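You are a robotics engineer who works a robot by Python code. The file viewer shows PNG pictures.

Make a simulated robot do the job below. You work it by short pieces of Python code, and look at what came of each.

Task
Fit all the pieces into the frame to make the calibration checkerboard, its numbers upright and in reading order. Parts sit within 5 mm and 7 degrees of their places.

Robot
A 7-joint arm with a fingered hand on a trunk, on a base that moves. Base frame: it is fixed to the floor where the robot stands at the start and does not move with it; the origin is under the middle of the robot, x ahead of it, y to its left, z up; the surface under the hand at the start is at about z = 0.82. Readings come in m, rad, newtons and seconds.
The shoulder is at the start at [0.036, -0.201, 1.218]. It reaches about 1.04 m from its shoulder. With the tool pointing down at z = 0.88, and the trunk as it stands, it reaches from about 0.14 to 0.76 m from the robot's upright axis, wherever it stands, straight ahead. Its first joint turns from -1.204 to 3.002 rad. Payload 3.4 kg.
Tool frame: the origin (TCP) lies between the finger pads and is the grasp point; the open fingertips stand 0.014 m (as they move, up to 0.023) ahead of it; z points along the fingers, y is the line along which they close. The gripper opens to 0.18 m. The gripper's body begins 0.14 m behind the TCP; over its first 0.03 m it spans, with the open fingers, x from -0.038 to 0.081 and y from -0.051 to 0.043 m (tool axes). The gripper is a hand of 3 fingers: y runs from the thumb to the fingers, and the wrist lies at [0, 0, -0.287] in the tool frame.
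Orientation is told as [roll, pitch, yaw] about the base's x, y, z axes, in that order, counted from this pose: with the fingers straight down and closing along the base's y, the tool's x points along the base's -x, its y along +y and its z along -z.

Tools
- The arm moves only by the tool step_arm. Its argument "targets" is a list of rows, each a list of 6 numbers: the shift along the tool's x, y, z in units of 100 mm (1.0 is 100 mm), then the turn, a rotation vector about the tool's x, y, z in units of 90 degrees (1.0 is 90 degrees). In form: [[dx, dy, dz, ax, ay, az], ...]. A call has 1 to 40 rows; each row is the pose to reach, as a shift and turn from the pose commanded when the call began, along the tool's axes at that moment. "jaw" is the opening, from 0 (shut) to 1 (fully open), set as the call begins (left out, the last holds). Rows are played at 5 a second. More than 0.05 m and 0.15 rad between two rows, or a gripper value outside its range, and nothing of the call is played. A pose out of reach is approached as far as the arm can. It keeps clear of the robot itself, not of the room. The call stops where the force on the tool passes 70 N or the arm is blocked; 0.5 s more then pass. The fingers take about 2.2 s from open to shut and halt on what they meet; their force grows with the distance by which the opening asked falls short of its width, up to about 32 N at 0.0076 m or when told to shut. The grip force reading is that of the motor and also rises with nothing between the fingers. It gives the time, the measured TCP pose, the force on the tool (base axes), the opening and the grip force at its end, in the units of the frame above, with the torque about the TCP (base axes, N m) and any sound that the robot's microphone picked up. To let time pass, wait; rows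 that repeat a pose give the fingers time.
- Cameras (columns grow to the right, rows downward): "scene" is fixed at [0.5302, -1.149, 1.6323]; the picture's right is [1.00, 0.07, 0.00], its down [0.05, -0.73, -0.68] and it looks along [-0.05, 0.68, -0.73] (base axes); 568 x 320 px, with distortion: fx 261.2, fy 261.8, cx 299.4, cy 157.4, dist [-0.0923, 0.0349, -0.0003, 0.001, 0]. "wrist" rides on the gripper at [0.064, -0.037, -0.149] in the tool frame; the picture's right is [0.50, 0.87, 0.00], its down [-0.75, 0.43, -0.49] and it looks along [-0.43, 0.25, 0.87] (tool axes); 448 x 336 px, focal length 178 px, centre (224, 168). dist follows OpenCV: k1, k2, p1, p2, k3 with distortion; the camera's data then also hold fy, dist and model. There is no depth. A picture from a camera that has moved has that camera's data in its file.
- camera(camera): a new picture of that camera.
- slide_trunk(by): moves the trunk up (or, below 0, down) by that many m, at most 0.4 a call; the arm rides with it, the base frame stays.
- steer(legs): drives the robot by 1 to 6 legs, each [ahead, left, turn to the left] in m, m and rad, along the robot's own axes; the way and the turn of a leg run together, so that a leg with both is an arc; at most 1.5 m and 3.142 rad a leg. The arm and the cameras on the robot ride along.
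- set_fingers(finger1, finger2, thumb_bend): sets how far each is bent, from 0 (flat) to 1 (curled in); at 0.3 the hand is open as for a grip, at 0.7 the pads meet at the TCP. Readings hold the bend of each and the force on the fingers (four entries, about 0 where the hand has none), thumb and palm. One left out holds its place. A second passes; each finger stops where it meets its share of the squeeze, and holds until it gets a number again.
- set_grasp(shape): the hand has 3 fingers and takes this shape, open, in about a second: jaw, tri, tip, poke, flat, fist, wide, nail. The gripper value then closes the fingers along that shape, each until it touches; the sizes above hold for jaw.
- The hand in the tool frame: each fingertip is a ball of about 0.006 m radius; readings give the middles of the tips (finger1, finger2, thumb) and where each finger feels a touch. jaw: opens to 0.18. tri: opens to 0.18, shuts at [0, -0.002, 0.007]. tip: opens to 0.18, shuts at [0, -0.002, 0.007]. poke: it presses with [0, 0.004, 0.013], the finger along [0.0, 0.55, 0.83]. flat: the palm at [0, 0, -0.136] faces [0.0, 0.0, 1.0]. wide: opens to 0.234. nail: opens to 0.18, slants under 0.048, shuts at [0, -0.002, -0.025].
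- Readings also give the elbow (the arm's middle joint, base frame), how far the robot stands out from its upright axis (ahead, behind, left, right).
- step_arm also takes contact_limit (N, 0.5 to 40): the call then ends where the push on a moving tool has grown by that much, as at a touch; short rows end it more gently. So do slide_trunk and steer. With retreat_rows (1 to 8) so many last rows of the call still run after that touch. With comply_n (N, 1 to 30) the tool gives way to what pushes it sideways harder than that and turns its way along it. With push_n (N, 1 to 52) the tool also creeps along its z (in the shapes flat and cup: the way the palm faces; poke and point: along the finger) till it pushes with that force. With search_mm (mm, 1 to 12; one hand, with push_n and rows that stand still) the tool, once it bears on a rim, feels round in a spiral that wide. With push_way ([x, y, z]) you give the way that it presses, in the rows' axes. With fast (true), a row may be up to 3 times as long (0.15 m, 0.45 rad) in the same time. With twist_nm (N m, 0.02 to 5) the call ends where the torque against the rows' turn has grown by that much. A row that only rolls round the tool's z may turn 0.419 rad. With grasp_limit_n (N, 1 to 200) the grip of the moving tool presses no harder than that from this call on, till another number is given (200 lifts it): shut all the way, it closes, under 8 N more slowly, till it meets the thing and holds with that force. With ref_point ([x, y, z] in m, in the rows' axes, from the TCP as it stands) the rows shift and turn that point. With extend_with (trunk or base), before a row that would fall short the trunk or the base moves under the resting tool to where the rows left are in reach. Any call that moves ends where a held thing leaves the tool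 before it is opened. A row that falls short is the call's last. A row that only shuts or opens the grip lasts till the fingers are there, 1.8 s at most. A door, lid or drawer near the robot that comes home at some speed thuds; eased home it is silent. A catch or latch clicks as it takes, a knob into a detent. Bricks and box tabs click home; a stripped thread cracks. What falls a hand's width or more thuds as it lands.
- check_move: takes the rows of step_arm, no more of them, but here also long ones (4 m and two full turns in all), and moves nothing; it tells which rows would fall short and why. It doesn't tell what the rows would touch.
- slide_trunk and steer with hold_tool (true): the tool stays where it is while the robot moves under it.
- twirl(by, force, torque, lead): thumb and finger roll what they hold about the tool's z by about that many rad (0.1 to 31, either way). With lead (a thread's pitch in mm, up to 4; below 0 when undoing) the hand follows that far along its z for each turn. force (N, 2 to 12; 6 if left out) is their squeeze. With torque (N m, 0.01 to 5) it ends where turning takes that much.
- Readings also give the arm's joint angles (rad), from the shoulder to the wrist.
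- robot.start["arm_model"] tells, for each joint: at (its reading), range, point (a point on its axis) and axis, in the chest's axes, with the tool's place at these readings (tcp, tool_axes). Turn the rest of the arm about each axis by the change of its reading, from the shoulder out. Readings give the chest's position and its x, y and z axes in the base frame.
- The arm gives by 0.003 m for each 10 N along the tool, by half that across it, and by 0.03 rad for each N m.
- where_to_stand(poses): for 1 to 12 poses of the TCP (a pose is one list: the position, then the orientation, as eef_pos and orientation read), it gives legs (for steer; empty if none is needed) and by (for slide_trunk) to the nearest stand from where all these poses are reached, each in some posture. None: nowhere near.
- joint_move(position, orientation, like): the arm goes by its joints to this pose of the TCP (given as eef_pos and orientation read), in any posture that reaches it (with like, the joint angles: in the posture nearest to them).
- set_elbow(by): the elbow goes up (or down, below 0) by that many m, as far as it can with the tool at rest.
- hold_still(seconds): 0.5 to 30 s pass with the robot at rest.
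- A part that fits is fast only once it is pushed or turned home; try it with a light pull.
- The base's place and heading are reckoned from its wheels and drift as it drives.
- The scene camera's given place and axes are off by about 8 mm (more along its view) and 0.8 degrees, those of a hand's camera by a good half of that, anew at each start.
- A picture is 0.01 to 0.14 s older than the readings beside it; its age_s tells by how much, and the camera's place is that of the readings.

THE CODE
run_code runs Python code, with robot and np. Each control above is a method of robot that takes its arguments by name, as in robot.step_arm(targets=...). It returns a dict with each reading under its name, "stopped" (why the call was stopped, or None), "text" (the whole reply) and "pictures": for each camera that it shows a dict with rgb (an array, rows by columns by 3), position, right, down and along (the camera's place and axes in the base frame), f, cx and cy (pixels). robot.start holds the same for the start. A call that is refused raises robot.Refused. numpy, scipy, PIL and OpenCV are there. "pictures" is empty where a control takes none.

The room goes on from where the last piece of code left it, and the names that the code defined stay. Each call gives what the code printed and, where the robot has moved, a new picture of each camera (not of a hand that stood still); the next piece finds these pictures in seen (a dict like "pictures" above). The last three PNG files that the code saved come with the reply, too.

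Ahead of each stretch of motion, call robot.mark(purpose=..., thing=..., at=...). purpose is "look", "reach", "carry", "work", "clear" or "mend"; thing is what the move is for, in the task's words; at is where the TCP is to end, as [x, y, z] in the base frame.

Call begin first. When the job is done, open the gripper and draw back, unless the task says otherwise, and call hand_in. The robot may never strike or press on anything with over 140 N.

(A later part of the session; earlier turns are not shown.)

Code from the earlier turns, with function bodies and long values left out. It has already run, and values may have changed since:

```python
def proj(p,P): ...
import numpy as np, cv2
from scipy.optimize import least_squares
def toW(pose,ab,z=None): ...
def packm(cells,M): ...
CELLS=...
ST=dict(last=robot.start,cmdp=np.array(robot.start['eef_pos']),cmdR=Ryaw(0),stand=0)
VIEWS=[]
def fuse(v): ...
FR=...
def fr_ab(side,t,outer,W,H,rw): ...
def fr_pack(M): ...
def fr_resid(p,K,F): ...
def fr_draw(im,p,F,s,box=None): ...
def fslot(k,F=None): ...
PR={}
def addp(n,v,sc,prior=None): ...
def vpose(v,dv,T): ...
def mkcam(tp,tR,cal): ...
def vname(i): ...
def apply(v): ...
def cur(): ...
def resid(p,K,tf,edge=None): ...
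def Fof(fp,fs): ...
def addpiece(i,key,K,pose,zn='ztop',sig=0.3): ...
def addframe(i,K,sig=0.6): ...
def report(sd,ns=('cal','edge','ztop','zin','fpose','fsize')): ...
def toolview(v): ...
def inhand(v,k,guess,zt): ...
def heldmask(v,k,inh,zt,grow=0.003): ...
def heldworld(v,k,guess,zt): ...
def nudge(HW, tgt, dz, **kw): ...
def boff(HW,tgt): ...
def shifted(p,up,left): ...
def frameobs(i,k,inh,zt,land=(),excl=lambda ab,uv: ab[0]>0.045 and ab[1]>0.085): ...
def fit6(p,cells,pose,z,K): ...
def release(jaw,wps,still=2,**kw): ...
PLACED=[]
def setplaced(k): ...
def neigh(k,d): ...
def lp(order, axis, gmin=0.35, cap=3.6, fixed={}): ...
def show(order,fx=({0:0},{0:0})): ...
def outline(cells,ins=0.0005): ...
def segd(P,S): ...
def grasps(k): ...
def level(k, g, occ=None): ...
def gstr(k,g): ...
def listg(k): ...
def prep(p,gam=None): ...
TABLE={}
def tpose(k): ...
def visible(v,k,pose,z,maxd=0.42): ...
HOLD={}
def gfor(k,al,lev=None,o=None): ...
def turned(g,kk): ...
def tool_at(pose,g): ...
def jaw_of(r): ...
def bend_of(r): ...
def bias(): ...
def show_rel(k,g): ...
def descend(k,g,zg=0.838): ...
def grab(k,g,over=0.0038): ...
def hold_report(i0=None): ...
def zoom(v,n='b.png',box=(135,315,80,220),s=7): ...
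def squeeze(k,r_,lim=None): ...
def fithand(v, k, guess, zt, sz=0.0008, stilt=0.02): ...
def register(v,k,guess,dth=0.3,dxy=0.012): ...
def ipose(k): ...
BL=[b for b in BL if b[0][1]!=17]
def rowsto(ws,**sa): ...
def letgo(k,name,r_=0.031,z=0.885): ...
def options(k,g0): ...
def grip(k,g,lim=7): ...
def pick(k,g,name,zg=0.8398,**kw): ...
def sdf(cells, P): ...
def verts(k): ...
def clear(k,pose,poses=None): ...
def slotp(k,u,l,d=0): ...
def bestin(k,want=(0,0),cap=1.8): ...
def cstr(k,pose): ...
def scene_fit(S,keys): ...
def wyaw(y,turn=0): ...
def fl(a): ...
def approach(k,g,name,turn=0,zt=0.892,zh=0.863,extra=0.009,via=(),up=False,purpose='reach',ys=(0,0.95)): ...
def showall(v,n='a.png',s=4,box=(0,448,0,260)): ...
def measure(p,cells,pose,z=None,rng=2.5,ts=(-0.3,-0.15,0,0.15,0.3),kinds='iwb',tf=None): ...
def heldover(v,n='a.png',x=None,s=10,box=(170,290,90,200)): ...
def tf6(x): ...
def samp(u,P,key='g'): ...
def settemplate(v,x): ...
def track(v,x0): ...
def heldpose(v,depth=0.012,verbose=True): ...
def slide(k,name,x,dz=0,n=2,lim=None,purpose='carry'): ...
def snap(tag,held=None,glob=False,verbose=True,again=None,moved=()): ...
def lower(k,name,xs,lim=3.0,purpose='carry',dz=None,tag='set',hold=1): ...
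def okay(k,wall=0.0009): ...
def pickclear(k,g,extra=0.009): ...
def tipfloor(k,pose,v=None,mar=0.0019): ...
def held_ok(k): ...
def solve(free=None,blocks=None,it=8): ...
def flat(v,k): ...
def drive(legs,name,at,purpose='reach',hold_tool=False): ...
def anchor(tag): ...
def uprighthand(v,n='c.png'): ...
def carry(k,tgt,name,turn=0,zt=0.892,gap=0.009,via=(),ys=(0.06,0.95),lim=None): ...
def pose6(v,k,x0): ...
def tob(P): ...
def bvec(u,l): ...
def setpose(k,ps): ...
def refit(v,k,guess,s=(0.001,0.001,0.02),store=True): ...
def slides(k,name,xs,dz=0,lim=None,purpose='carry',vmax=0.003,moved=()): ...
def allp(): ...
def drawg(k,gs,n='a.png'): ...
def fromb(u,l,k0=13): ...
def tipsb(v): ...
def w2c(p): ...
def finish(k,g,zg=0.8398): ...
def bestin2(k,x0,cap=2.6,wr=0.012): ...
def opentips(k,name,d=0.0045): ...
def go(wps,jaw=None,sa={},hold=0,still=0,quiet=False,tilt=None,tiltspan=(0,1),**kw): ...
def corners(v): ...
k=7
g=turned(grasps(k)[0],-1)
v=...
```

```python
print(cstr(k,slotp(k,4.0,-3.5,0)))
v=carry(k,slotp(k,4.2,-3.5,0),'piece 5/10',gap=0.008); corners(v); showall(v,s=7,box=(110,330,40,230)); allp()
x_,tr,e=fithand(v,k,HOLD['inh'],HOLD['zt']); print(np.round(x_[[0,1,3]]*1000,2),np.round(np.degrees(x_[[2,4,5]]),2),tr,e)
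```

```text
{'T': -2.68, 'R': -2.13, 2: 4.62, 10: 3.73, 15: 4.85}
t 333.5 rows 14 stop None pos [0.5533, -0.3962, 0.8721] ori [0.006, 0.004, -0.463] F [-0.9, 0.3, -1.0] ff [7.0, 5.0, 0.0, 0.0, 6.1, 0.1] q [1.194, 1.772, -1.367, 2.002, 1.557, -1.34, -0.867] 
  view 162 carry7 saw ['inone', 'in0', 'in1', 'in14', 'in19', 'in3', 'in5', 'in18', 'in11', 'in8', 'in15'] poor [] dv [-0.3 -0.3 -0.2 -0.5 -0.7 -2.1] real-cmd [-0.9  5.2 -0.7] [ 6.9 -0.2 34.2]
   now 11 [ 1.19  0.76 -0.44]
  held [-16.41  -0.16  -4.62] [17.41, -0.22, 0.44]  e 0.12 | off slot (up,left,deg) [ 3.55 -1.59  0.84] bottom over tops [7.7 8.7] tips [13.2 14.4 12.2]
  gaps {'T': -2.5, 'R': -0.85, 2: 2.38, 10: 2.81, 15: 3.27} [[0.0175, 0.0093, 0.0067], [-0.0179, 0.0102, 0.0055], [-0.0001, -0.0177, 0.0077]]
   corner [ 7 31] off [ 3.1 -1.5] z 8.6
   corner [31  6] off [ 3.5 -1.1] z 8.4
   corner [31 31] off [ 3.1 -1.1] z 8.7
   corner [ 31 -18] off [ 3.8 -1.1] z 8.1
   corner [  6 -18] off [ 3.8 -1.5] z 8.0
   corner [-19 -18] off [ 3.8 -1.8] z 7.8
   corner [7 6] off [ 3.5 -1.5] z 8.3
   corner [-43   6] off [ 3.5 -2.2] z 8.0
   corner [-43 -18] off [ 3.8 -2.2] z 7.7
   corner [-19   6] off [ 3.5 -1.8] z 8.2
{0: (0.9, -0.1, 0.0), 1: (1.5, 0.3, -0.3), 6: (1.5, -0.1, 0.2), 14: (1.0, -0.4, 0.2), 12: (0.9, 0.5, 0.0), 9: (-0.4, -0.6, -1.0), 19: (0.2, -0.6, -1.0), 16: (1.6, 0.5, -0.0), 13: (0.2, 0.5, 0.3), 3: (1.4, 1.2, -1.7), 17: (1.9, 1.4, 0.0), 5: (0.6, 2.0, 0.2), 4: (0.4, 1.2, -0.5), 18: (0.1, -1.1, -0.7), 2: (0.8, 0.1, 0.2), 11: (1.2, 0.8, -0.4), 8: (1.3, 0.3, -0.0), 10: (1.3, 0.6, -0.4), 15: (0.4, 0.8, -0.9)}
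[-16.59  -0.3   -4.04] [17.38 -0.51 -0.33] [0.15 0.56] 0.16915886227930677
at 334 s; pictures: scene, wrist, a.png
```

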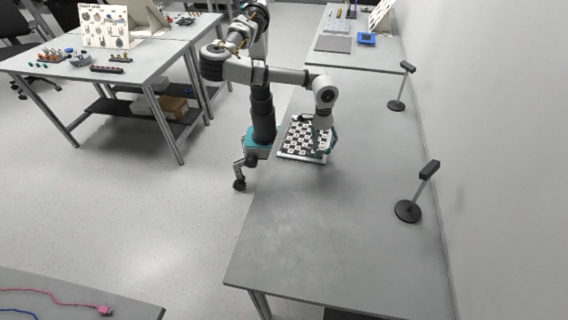

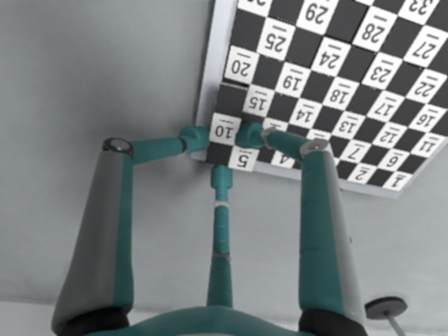

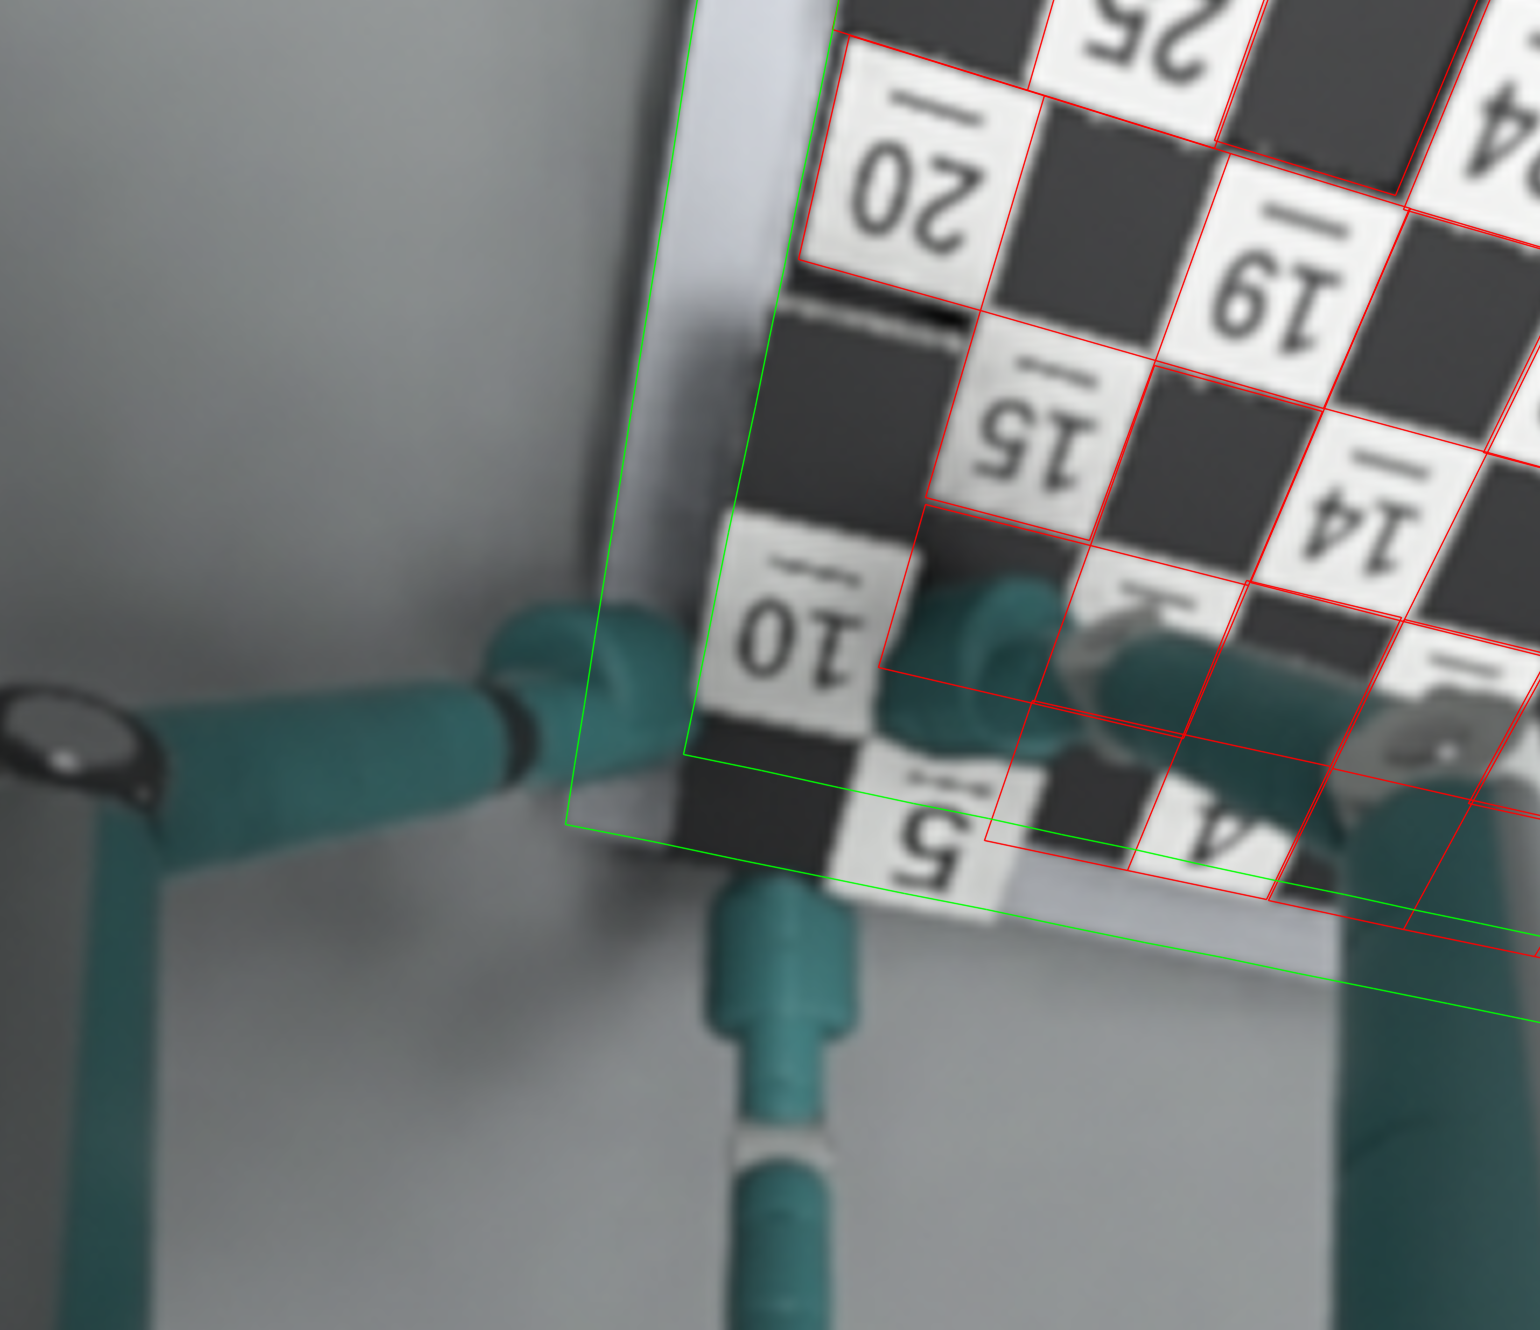

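```python
v=lower(k,'piece 5/10',[(3.6,-1.7,0),(-1.7,-0.6,0),(-1.8,1.4,0)],dz=0.0114,lim=3.0); corners(v); allp(); showall(v,s=7,box=(110,330,40,230))
```

```text
t 335.3 rows 7 stop None pos [0.546, -0.3955, 0.8595] ori [0.008, 0.005, -0.482] F [0.6, -0.7, -0.4] ff [7.1, 5.1, 0.0, 0.1, 6.2, 0.1] q [1.176, 1.773, -1.384, 2.005, 1.546, -1.306, -0.848] 
  view 163 set7 saw ['inone', 'in0', 'in1', 'in14', 'in19', 'in3', 'in5', 'in18', 'in2', 'in11', 'in8', 'in15'] poor [] dv [ 0.8 -0.1 -0.2 -1.   1.2 -0.3] real-cmd [ 0.2  2.5 -1.2] [ 8.8  0.4 31. ]
  held [-16.31  -0.1   -4.86] [17.4, -0.48, 0.61]  e 0.13 | off slot (up,left,deg) [-0.11 -0.89 -0.2 ] bottom over tops [-4.6 -3.2] tips [2.  2.5 0.3]
  gaps {'T': 1.31, 'R': 0.37, 2: 2.02, 10: -0.28, 15: 0.71}
   corner [ 7 31] off [ 0.  -0.9] z -3.4
   corner [31  6] off [-0.1 -1. ] z -3.6
   corner [31 31] off [ 0. -1.] z -3.2
   corner [ 31 -18] off [-0.1 -1. ] z -4.0
   corner [  6 -18] off [-0.1 -0.9] z -4.2
   corner [-19 -18] off [-0.1 -0.8] z -4.4
   corner [7 6] off [-0.1 -0.9] z -3.8
   corner [-43   6] off [-0.1 -0.7] z -4.3
   corner [-43 -18] off [-0.1 -0.7] z -4.6
   corner [-19   6] off [-0.1 -0.8] z -4.0
{0: (0.9, -0.1, 0.0), 1: (1.5, 0.3, -0.3), 6: (1.5, -0.1, 0.2), 14: (1.0, -0.4, 0.2), 12: (0.9, 0.5, 0.0), 9: (-0.4, -0.6, -1.0), 19: (0.2, -0.6, -1.0), 16: (1.6, 0.5, -0.0), 13: (0.2, 0.5, 0.3), 3: (1.4, 1.2, -1.7), 17: (1.9, 1.4, 0.0), 5: (0.6, 2.0, 0.2), 4: (0.4, 1.2, -0.5), 18: (0.1, -1.1, -0.7), 2: (0.8, 0.1, 0.3), 11: (1.2, 0.8, -0.4), 8: (1.3, 0.3, -0.0), 10: (1.3, 0.6, -0.4), 15: (0.4, 0.9, -0.9)}
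at 335 s; pictures: scene, wrist, a.png
```

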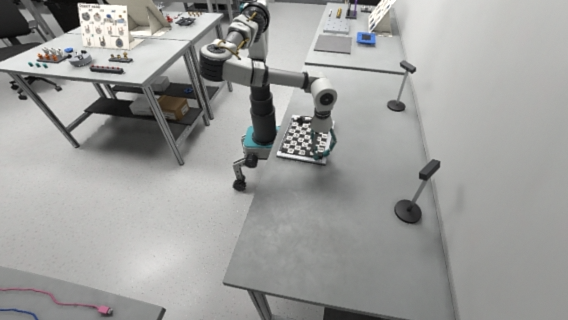

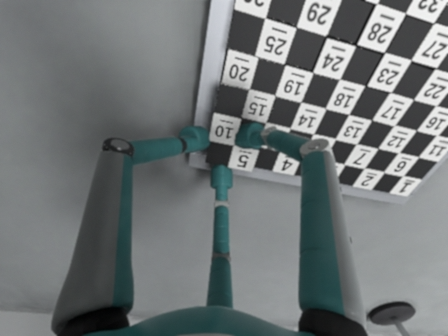

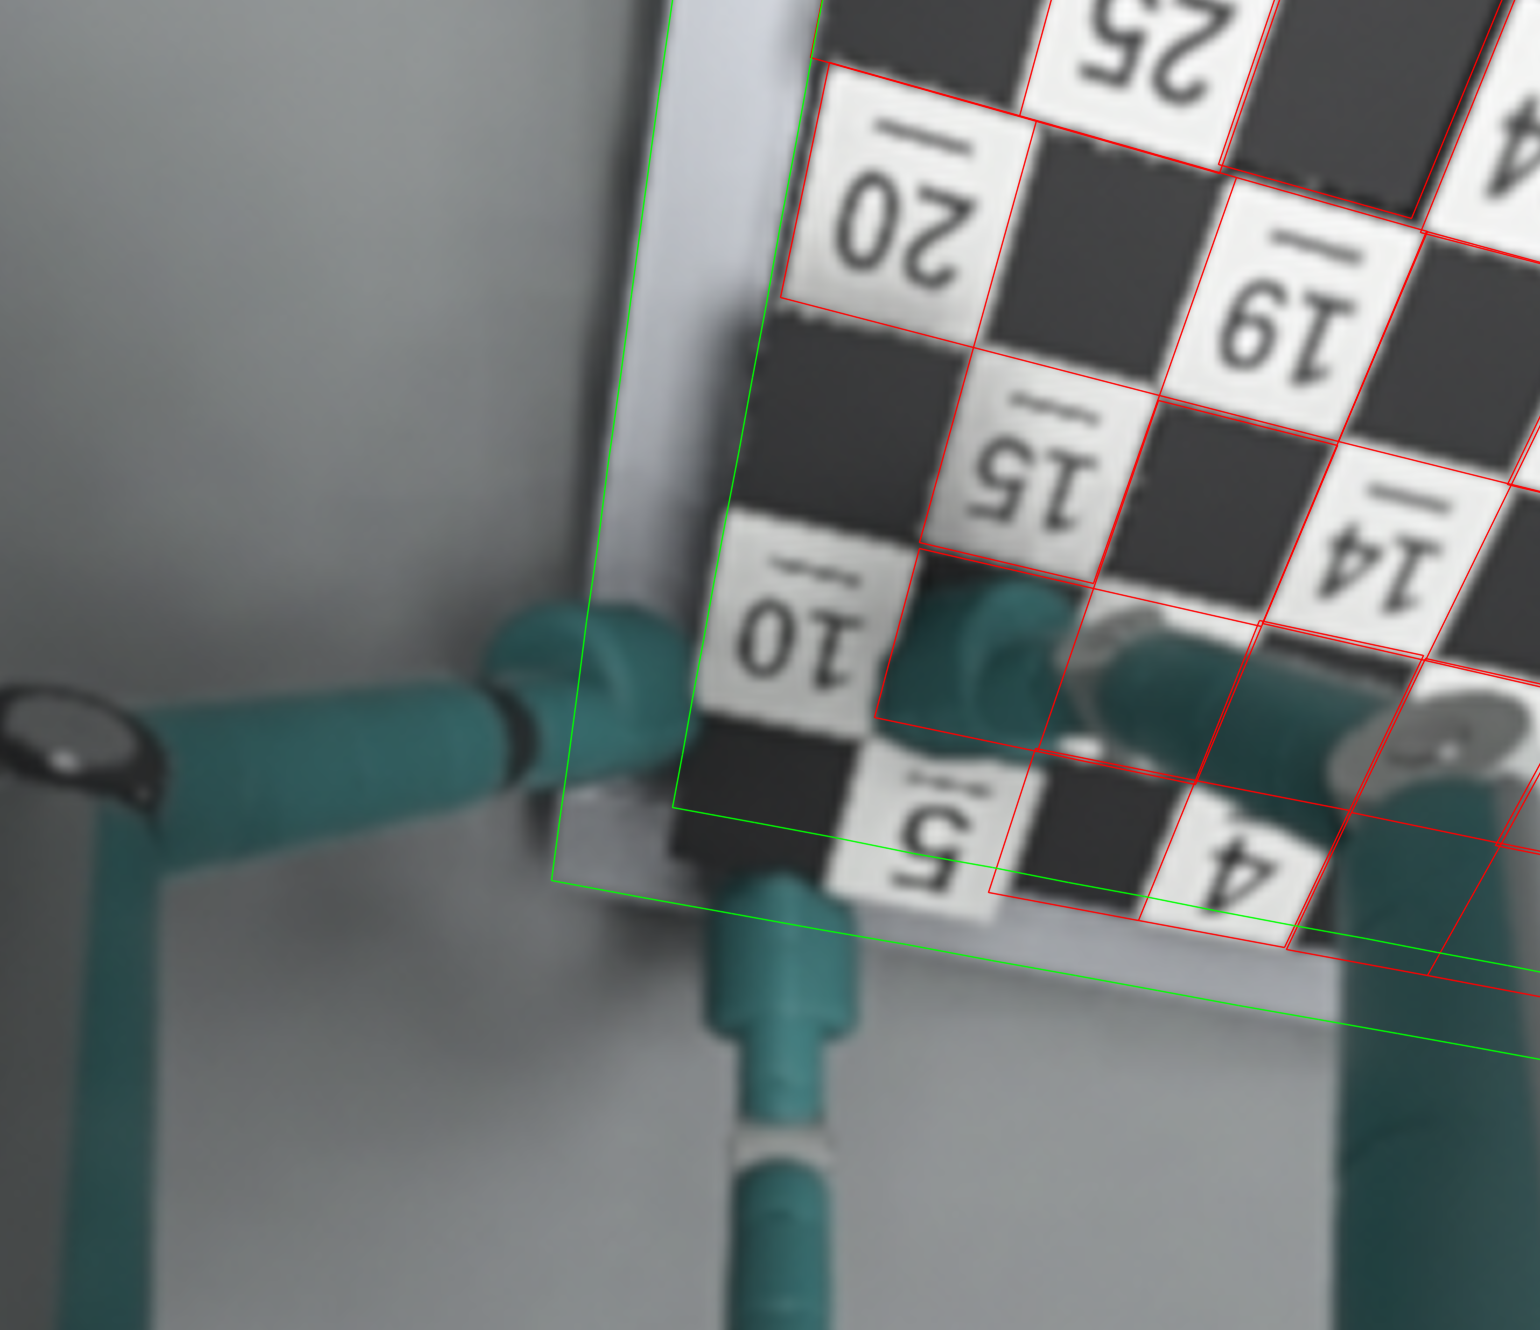

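```python
v=slides(k,'piece 5/10',[(-1.9,1.5,0)],dz=0.0002,lim=3.0,vmax=0.002); corners(v); allp(); zoom(v)
```

```text
t 336.2 rows 3 stop None pos [0.547, -0.3926, 0.8599] ori [0.008, 0.005, -0.484] F [-0.2, 0.4, -0.3] ff [7.2, 5.2, 0.1, 0.1, 6.2, 0.0] q [1.175, 1.777, -1.386, 2.018, 1.545, -1.304, -0.84] 
  view 164 slide7 saw ['inone', 'in0', 'in1', 'in14', 'in19', 'in3', 'in5', 'in18', 'in2', 'in11', 'in8', 'in15'] poor [] dv [ 1.  -0.3 -0.6  0.7  3.8  5.9] real-cmd [ 1.2  2.8 -2. ] [ 9.6  3.1 32.9]
   now 18 [ 0.81 -1.17 -0.51]
   now 2 [1.14 0.83 0.56]
   now 11 [ 1.69  0.85 -0.34]
   now 15 [-0.46  1.45 -1.08]
  held [-16.24  -0.1   -5.  ] [17.49, -0.55, 0.76]  e 0.13 | off slot (up,left,deg) [-0.9   1.91  0.2 ] bottom over tops [-5.3 -3.8] tips [ 1.5  2.  -0.2]
  gaps {'T': 2.16, 'R': 3.13, 2: -0.14, 10: -1.32, 15: 0.04}
   corner [ 7 31] off [-1.  2.] z -4.0
   corner [31  6] off [-0.9  2.1] z -4.2
   corner [31 31] off [-1.   2.1] z -3.8
   corner [ 31 -18] off [-0.8  2.1] z -4.7
   corner [  6 -18] off [-0.8  2. ] z -4.9
   corner [-19 -18] off [-0.8  1.9] z -5.1
   corner [7 6] off [-0.9  2. ] z -4.5
   corner [-43   6] off [-0.9  1.8] z -4.9
   corner [-43 -18] off [-0.8  1.8] z -5.3
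   corner [-19   6] off [-0.9  1.9] z -4.7
{0: (0.9, -0.1, 0.0), 1: (1.5, 0.3, -0.3), 6: (1.5, -0.1, 0.2), 14: (1.0, -0.4, 0.2), 12: (0.9, 0.5, 0.0), 9: (-0.4, -0.6, -1.0), 19: (0.2, -0.6, -1.0), 16: (1.6, 0.5, -0.0), 13: (0.2, 0.5, 0.3), 3: (1.4, 1.2, -1.7), 17: (1.9, 1.4, 0.0), 5: (0.6, 2.0, 0.2), 4: (0.4, 1.2, -0.5), 18: (0.8, -1.2, -0.5), 2: (1.1, 0.8, 0.6), 11: (1.7, 0.8, -0.3), 8: (1.3, 0.4, -0.2), 10: (1.3, 0.6, -0.4), 15: (-0.5, 1.4, -1.1)}
at 336 s; pictures: scene, wrist, b.png
```

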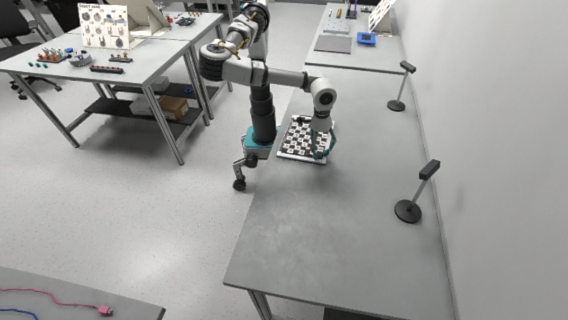

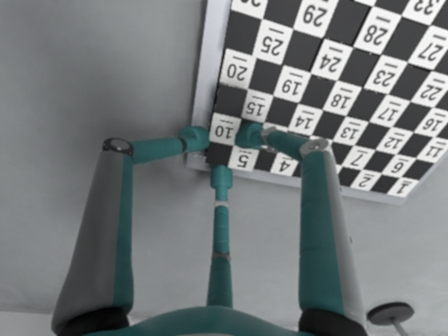

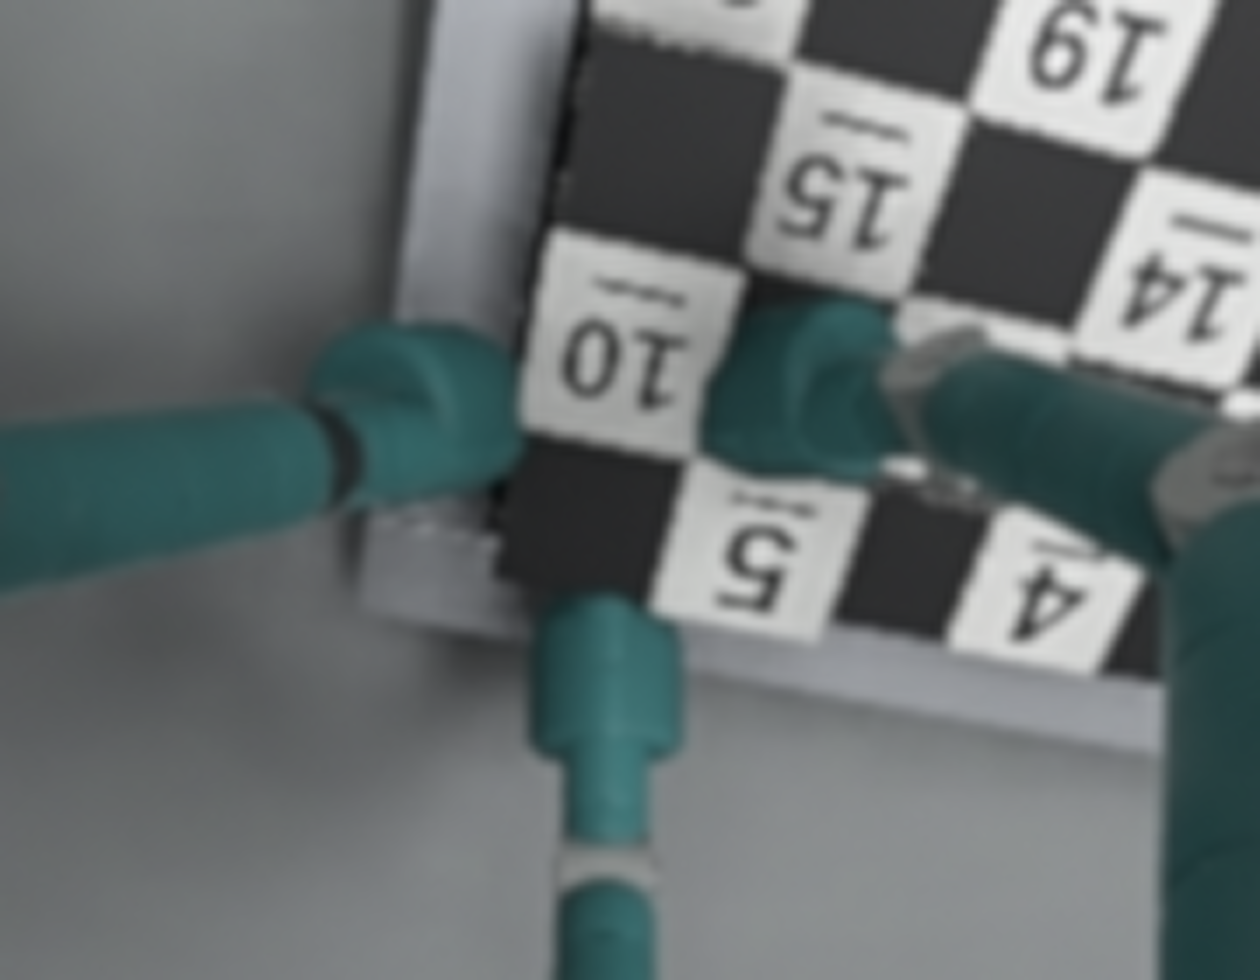

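```python
v=snap('slide7',held=k,again=len(VIEWS)-1,moved=(15,2,10,19,18,11)); heldpose(v); print(cstr(k,HOLD['HW'])); allp()
```

```text
view 164 slide7 saw ['inone', 'in0', 'in1', 'in14', 'in19', 'in3', 'in5', 'in18', 'in2', 'in11', 'in8', 'in15'] poor [] dv [ 0.6 -0.5 -0.3  0.2  2.9  4. ] real-cmd [ 0.8  2.5 -1.7] [ 9.   2.3 31. ]
   now 19 [-0.31 -0.88 -0.93]
   now 18 [ 0.52 -1.24 -0.63]
   now 2 [1.07 0.64 0.46]
   now 11 [ 1.52  0.73 -0.41]
   now 15 [-0.76  1.29 -1.18]
  held [-16.24  -0.1   -5.  ] [17.49, -0.55, 0.76]  e 0.13 | off slot (up,left,deg) [-1.24  1.6   0.09] bottom over tops [-5.1 -3.5] tips [1.8 2.3 0.1]
{'T': 2.53, 'R': 2.9, 2: 0.0, 10: -1.59, 15: 0.09}
{0: (0.9, -0.1, 0.0), 1: (1.5, 0.3, -0.3), 6: (1.5, -0.1, 0.2), 14: (1.0, -0.4, 0.2), 12: (0.9, 0.5, 0.0), 9: (-0.4, -0.6, -1.0), 19: (-0.3, -0.9, -0.9), 16: (1.6, 0.5, -0.0), 13: (0.2, 0.5, 0.3), 3: (1.4, 1.2, -1.7), 17: (1.9, 1.4, 0.0), 5: (0.6, 2.0, 0.2), 4: (0.4, 1.2, -0.5), 18: (0.5, -1.2, -0.6), 2: (1.1, 0.6, 0.5), 11: (1.5, 0.7, -0.4), 8: (1.3, 0.4, -0.1), 10: (1.3, 0.6, -0.4), 15: (-0.8, 1.3, -1.2)}
at 336 s; pictures: none, as the robot has not moved
```

```python
if okay(k,wall=0.002): v=opentips(k,'piece 5/10',d=[0.005,0.004,0.004]); print(flat(v,k)); allp(); showall(v,s=7,box=(110,330,40,230))
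```

```text
t 337.2 opened [20.2 20.6 17.7] [26.1 26.1 21.6] [0.0, 0.0, 0.0, 0.0, 0.0, 0.0] None 
  view 165 after7 saw ['inone', 'in0', 'in1', 'in14', 'in19', 'in3', 'in5', 'in18', 'in2', 'in11', 'in8', 'in15', 'in7'] poor [] dv [ 0.7 -0.6 -0.2  0.3  3.2  3.2] real-cmd [ 0.6  2.7 -1.5] [ 9.2  3.5 31.3]
   now 8 [ 0.96  0.57 -0.78]
   now 7 [-0.67  1.27 -0.09]
  before [-1.24  1.6   0.09] after [-0.67  1.27 -0.09] {'T': 1.94, 'R': 2.59, 2: 0.38, 10: -0.93, 15: 0.43}
flat 7: dz -0.4 tilt [-0.4 -0.4] e 0.09/0.08 n 40
{0: (0.9, -0.1, 0.0), 1: (1.5, 0.3, -0.3), 6: (1.5, -0.1, 0.2), 14: (1.0, -0.4, 0.2), 12: (0.9, 0.5, 0.0), 9: (-0.4, -0.6, -1.0), 19: (-0.3, -0.9, -0.9), 16: (1.6, 0.5, -0.0), 13: (0.2, 0.5, 0.3), 3: (1.4, 1.2, -1.7), 17: (1.9, 1.4, 0.0), 5: (0.6, 2.0, 0.2), 4: (0.4, 1.2, -0.5), 18: (0.5, -1.2, -0.6), 2: (1.1, 0.7, 0.6), 11: (1.5, 0.8, -0.4), 8: (1.0, 0.6, -0.8), 10: (1.3, 0.6, -0.4), 15: (-0.8, 1.3, -1.1), 7: (-0.7, 1.3, -0.1)}
at 337 s; pictures: scene, wrist, a.png
```

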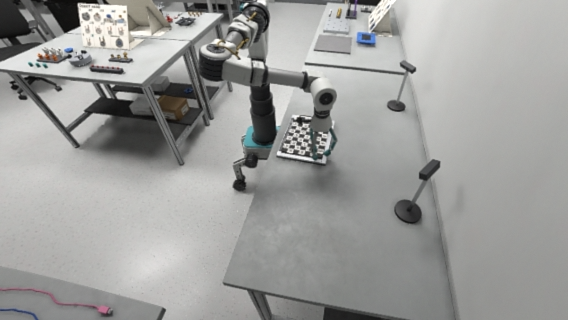

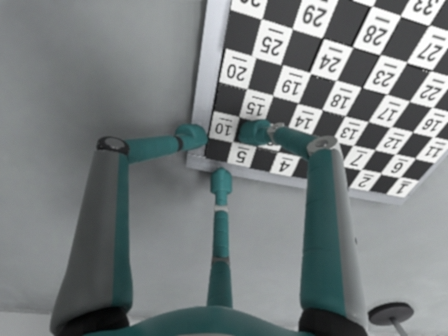

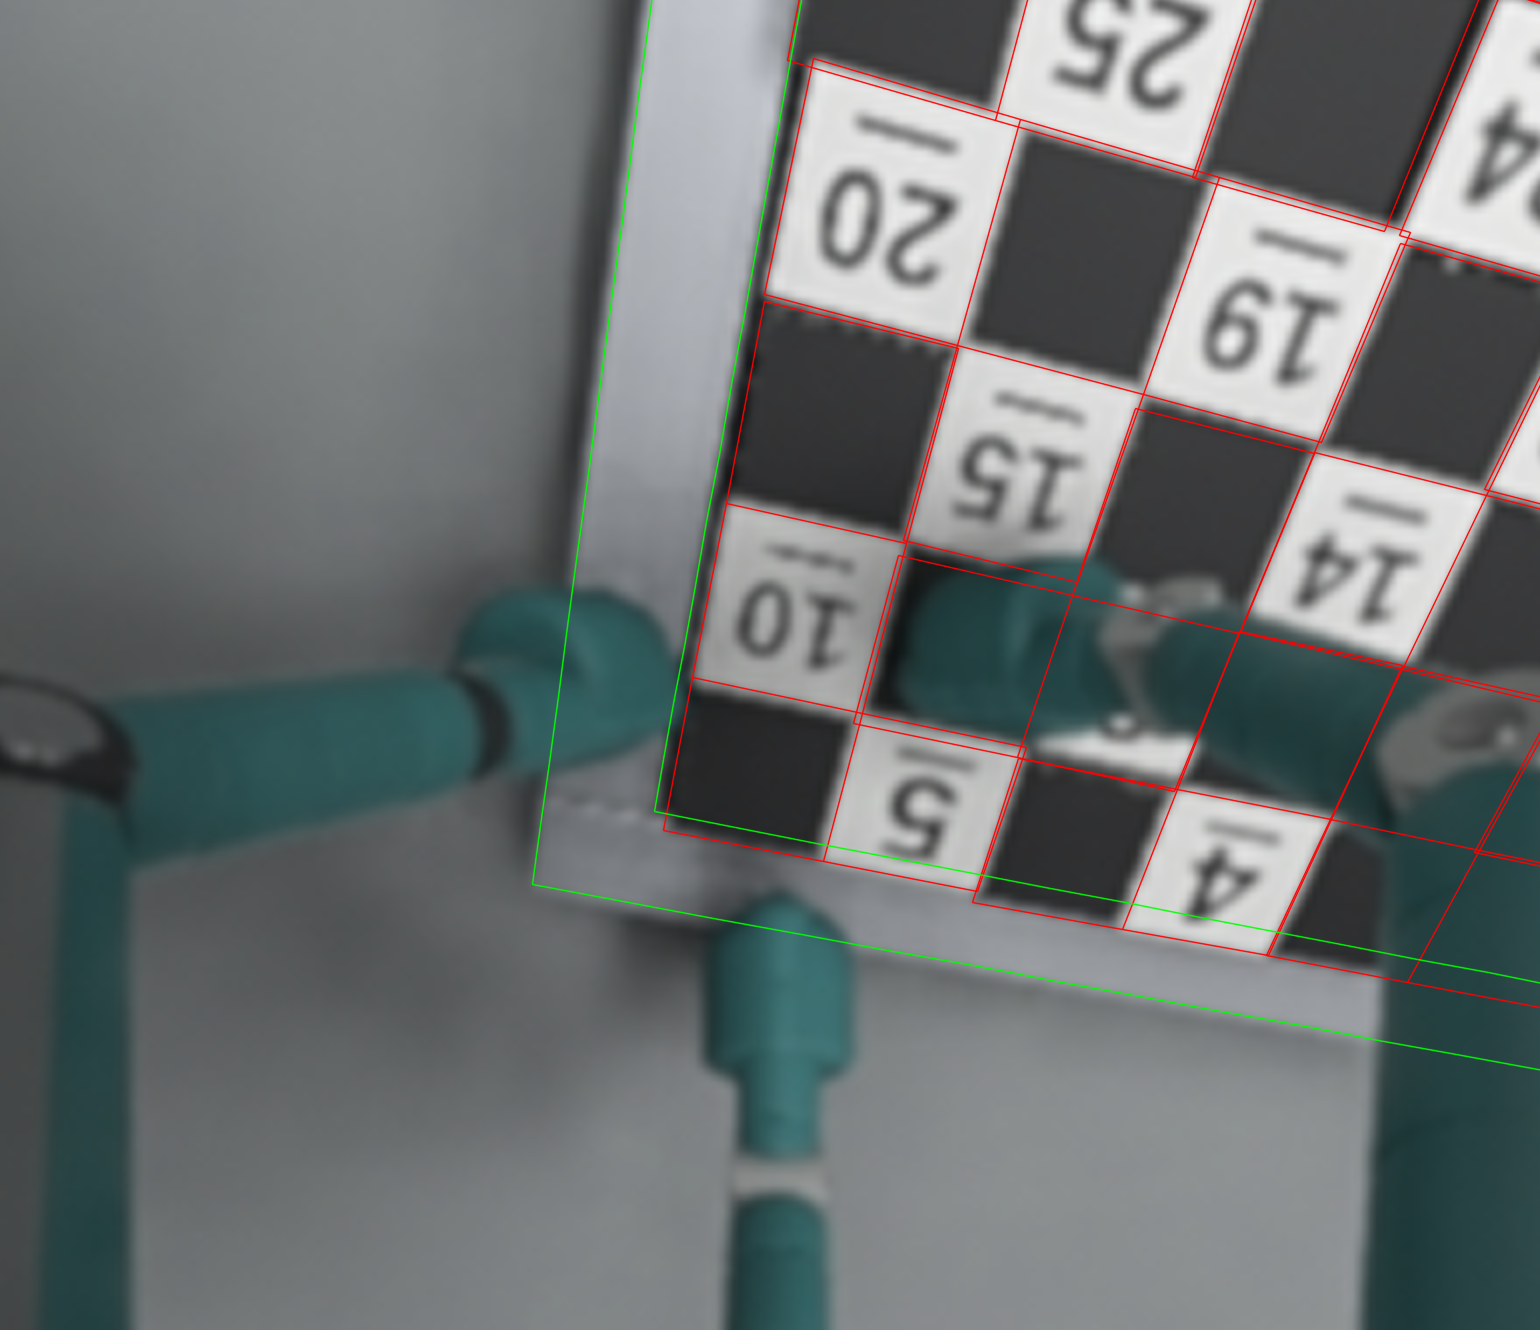

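```python
c=ST['cmdp'].copy(); x_,y_=w2c([0.535,-0.27])
robot.mark(purpose='clear',thing='checkerboard',at=fl([x_,y_,1.01]))
r=go([(c[0],c[1],0.885,0)],nmin=2)
r=go([(c[0],c[1],0.93),(x_,y_,1.01,np.radians(-10))],jaw=1.0,blend=0.03,nmin=9)
r=robot.hold_still(seconds=0.5) if r['opening']<0.17 else r; ST['last']=r; print(r['opening'])
v=snap('final'); allp(); showall(v,s=4,box=(0,448,0,336))
```

```text
t 338.1 rows 2 stop None pos [0.5468, -0.3927, 0.8845] ori [0.008, 0.006, -0.482] F [0.1, -0.6, 0.0] ff [0.0, 0.1, 0.1, 0.0, 0.0, 0.0] q [1.225, 1.792, -1.36, 2.03, 1.573, -1.374, -0.846] 
t 340.3 rows 9 stop None pos [0.537, -0.2774, 1.0065] ori [0.004, 0.001, -0.653] F [-0.3, -0.3, 0.0] ff [0.0, 0.0, 0.1, 0.0, 0.0, 0.1] q [1.398, 1.773, -1.131, 2.318, 1.751, -1.702, -0.356] 
0.1798
  view 166 final saw ['inone', 'in0', 'in1', 'in6', 'in14', 'in12', 'in9', 'in19', 'in16', 'in3', 'in17', 'in5', 'in18', 'in2', 'in11', 'in8', 'in10', 'in15', 'in7'] poor [('in13', 0.35), ('in4', 0.37)] dv [ 0.9 -1.2  0.7 -1.3  0.8  3.8] real-cmd [-3.   0.9 -2.3] [ 1.6 -1.5 35.4]
   now 9 [-0.24 -1.03 -0.58]
   now 10 [-0.77  0.64  0.84]
{0: (0.9, -0.1, 0.0), 1: (1.5, 0.3, -0.3), 6: (1.5, -0.1, 0.2), 14: (1.0, -0.4, 0.2), 12: (0.9, 0.6, 0.0), 9: (-0.2, -1.0, -0.6), 19: (-0.4, -0.9, -1.0), 16: (1.6, 0.5, -0.0), 13: (0.2, 0.5, 0.3), 3: (1.4, 1.2, -1.7), 17: (1.9, 1.4, 0.0), 5: (0.6, 2.0, 0.2), 4: (0.4, 1.2, -0.5), 18: (0.4, -1.3, -0.7), 2: (1.2, 0.7, 0.6), 11: (1.5, 0.7, -0.4), 8: (1.0, 0.6, -0.8), 10: (-0.8, 0.6, 0.8), 15: (-0.8, 1.3, -1.1), 7: (-0.7, 1.3, -0.1)}
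at 340 s; pictures: scene, wrist, a.png
```

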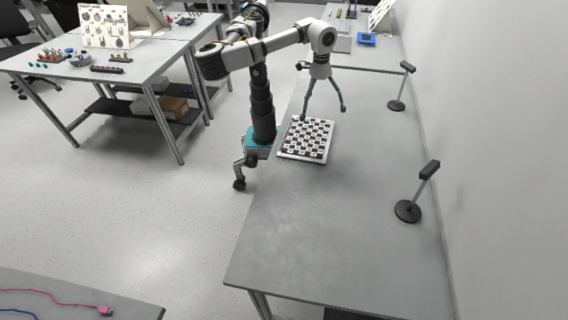

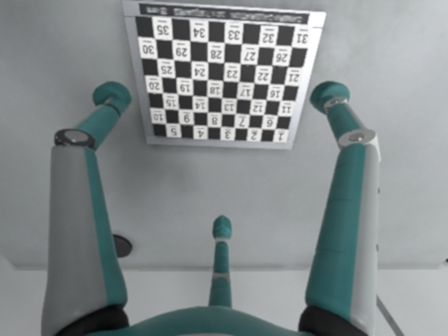

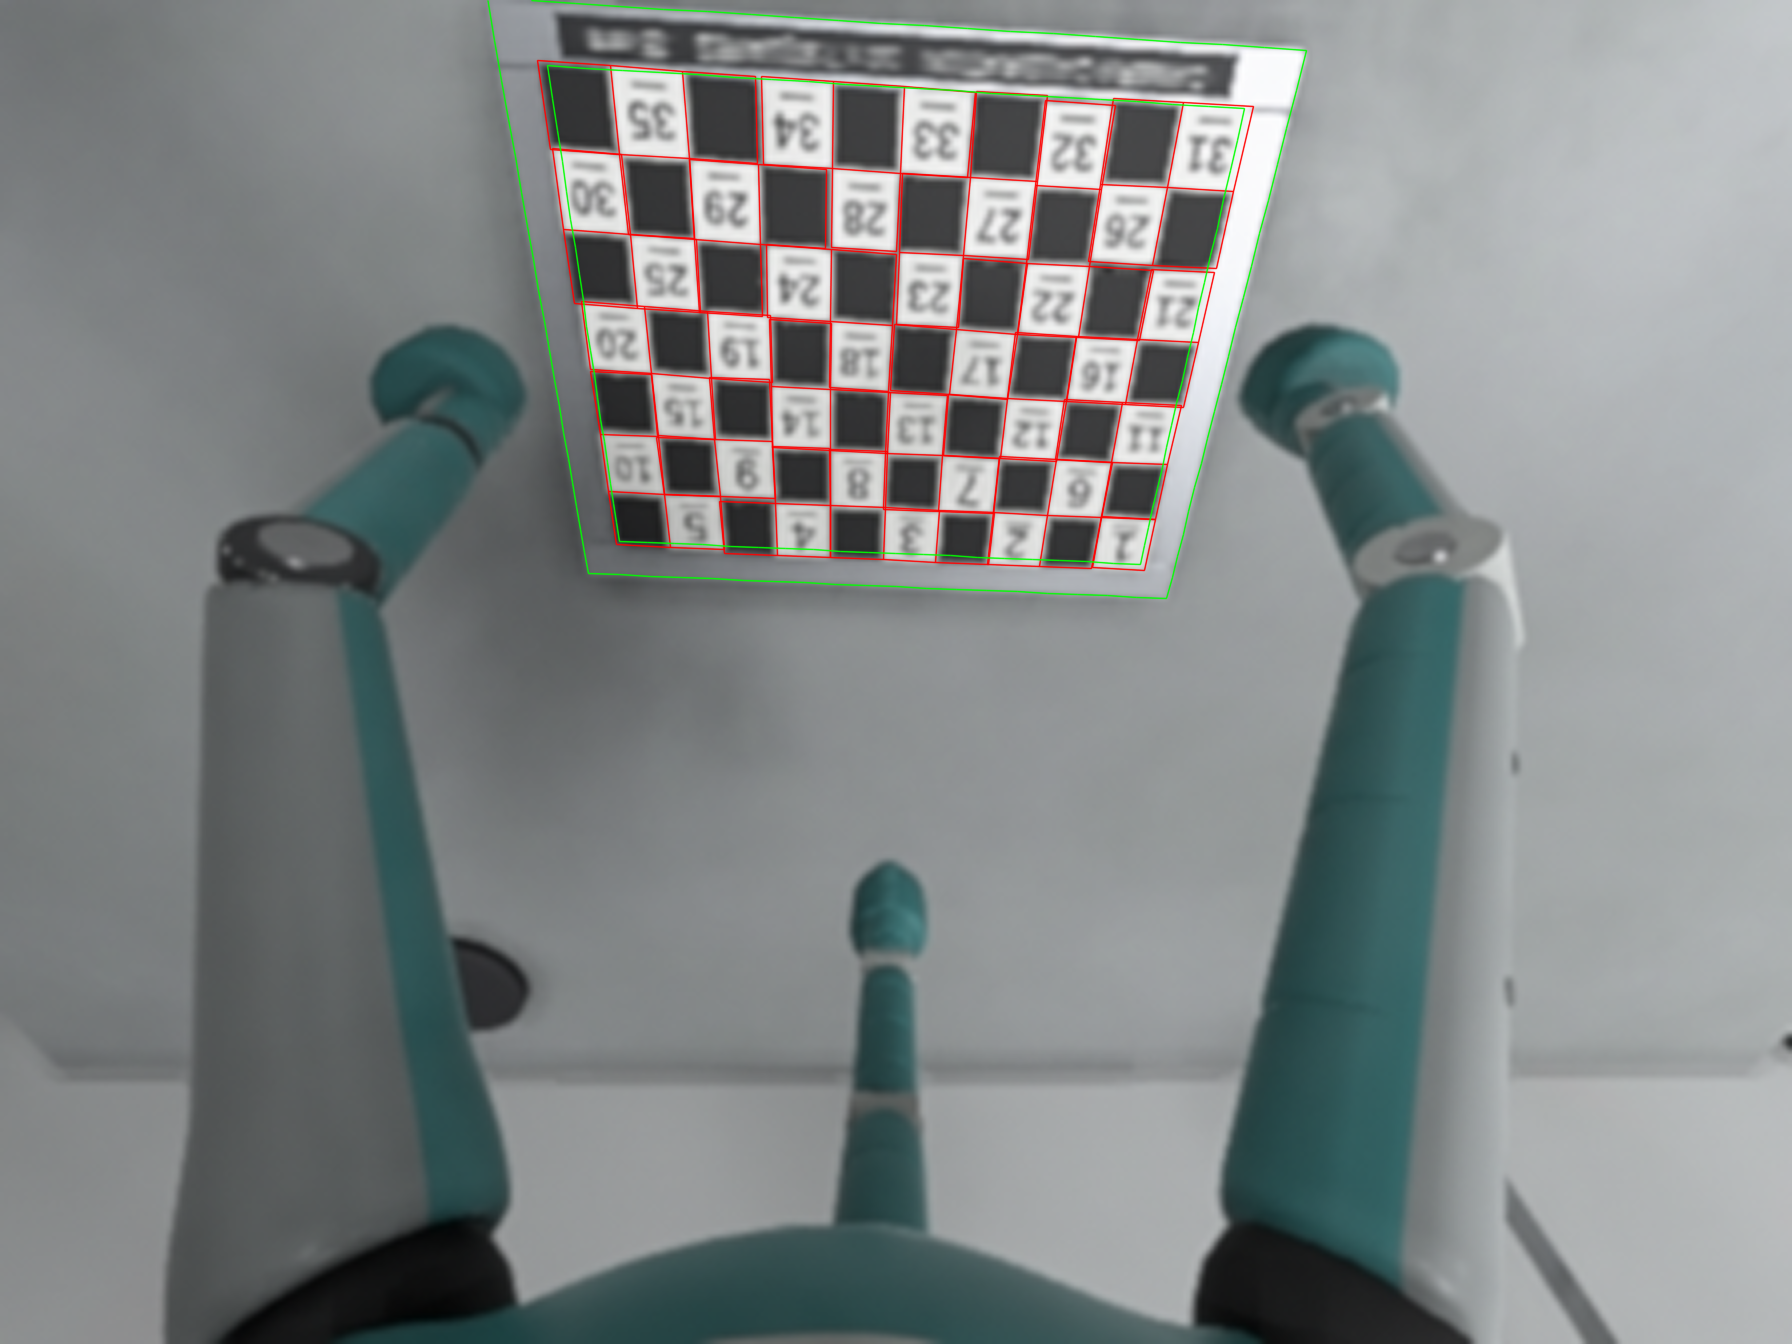

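```python
from PIL import Image
# upright view of the board
a=np.arange(0.115,-0.115,-0.00025); b=np.arange(0.15,-0.15,-0.00025); A,B=np.meshgrid(a,b,indexing='ij')
im=np.mean([robot.camera(camera='wrist')['pictures']['wrist']['rgb'].astype(np.float32) for _ in range(4)],0)
uv=proj(v,toW(FR['pose'],np.stack([A.ravel(),B.ravel()],1),PR['zin'][0])).reshape(len(a),len(b),2).astype(np.float32)
Image.fromarray(np.clip(cv2.remap(im,uv[...,0],uv[...,1],cv2.INTER_CUBIC),0,255).astype(np.uint8)).save('a.png')
# height and tilt of each piece from all views since it was last measured anew
for o in PLACED:
    Ks=[]
    for i in (152,156,162,165,166,148,145,141):
        u=VIEWS[i]
        if not any(bb[0][1]==i and bb[0][0]!='hand' and str(bb[0][2]).startswith('in%s_'%o) for bb in BL): continue
        if o in (15,10,2,11,8,19,7,18) and i<164: continue
        M=measure(u,CELLS[o],ipose(o),PR['zin'][0],2,kinds='iw')
        if len(M)>5: Ks.append((u,packm(CELLS[o],M)))
    x0=np.r_[ipose(o),PR['zin'][0],0,0]
    s=least_squares(lambda x:np.concatenate([resid(u,K,tf6(x)) for u,K in Ks]+[(x-x0)[4:]*2]),x0,loss='soft_l1',f_scale=0.2,x_scale=[1e-3,1e-3,0.03,1e-3,0.03,0.03])
    print(o,'views',len(Ks),'off',boff(s.x[:3],fslot(o)),'dz %.1f'%((s.x[3]-PR['zin'][0])*1000),'tilt',np.round(np.degrees(s.x[4:]),1))
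s0=robot.start['pictures']['scene']['rgb']; s1=robot.camera(camera='scene')['pictures']['scene']['rgb']
Image.fromarray(cv2.resize(np.vstack([s0,s1]),None,fx=2,fy=2,interpolation=cv2.INTER_CUBIC)).save('b.png')
```

```text
0 views 8 off [ 0.95 -0.01  0.07] dz -0.1 tilt [ 1.  -0.5]
1 views 6 off [ 1.59  0.41 -0.17] dz 0.1 tilt [ 0.4 -0.4]
6 views 6 off [1.53 0.04 0.11] dz -0.0 tilt [-0.4 -0.5]
14 views 7 off [ 0.9  -0.19  0.05] dz 0.1 tilt [ 0.1 -0.7]
12 views 5 off [0.95 0.7  0.16] dz -0.2 tilt [ 0.1 -0.4]
9 views 2 off [-0.24 -0.75 -0.38] dz 0.7 tilt [0.4 0.5]
19 views 2 off [-0.49 -0.82 -1.07] dz -0.6 tilt [1.3 1.9]
16 views 3 off [1.57 0.59 0.17] dz -0.2 tilt [ 1.4 -0.5]
13 views 2 off [0.1  0.8  0.04] dz -0.1 tilt [0.8 0. ]
3 views 7 off [ 1.51  1.13 -1.58] dz 0.1 tilt [-0.1 -0.5]
17 views 5 off [ 2.    1.16 -0.04] dz -0.0 tilt [ 0.1 -0.7]
5 views 7 off [0.58 1.83 0.19] dz 0.1 tilt [ 0.2 -0.2]
4 views 1 off [-0.89  2.68 -0.34] dz -1.9 tilt [0.4 0.4]
18 views 2 off [ 0.31 -1.33 -0.58] dz 0.1 tilt [1.4 1. ]
2 views 2 off [1.23 0.66 0.74] dz 0.2 tilt [1.1 0.7]
11 views 2 off [ 1.41  0.61 -0.35] dz 0.4 tilt [0.5 0.2]
8 views 2 off [ 0.96  0.58 -0.81] dz -0.0 tilt [0. 0.]
10 views 1 off [ 0.65 -0.45  0.55] dz -5.7 tilt [-0.  -1.9]
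15 views 2 off [-0.82  1.34 -1.06] dz -0.0 tilt [0.1 0. ]
7 views 2 off [-0.6   1.28 -0.09] dz -0.3 tilt [0.3 0.7]
at 340 s; pictures: a.png, b.png
```

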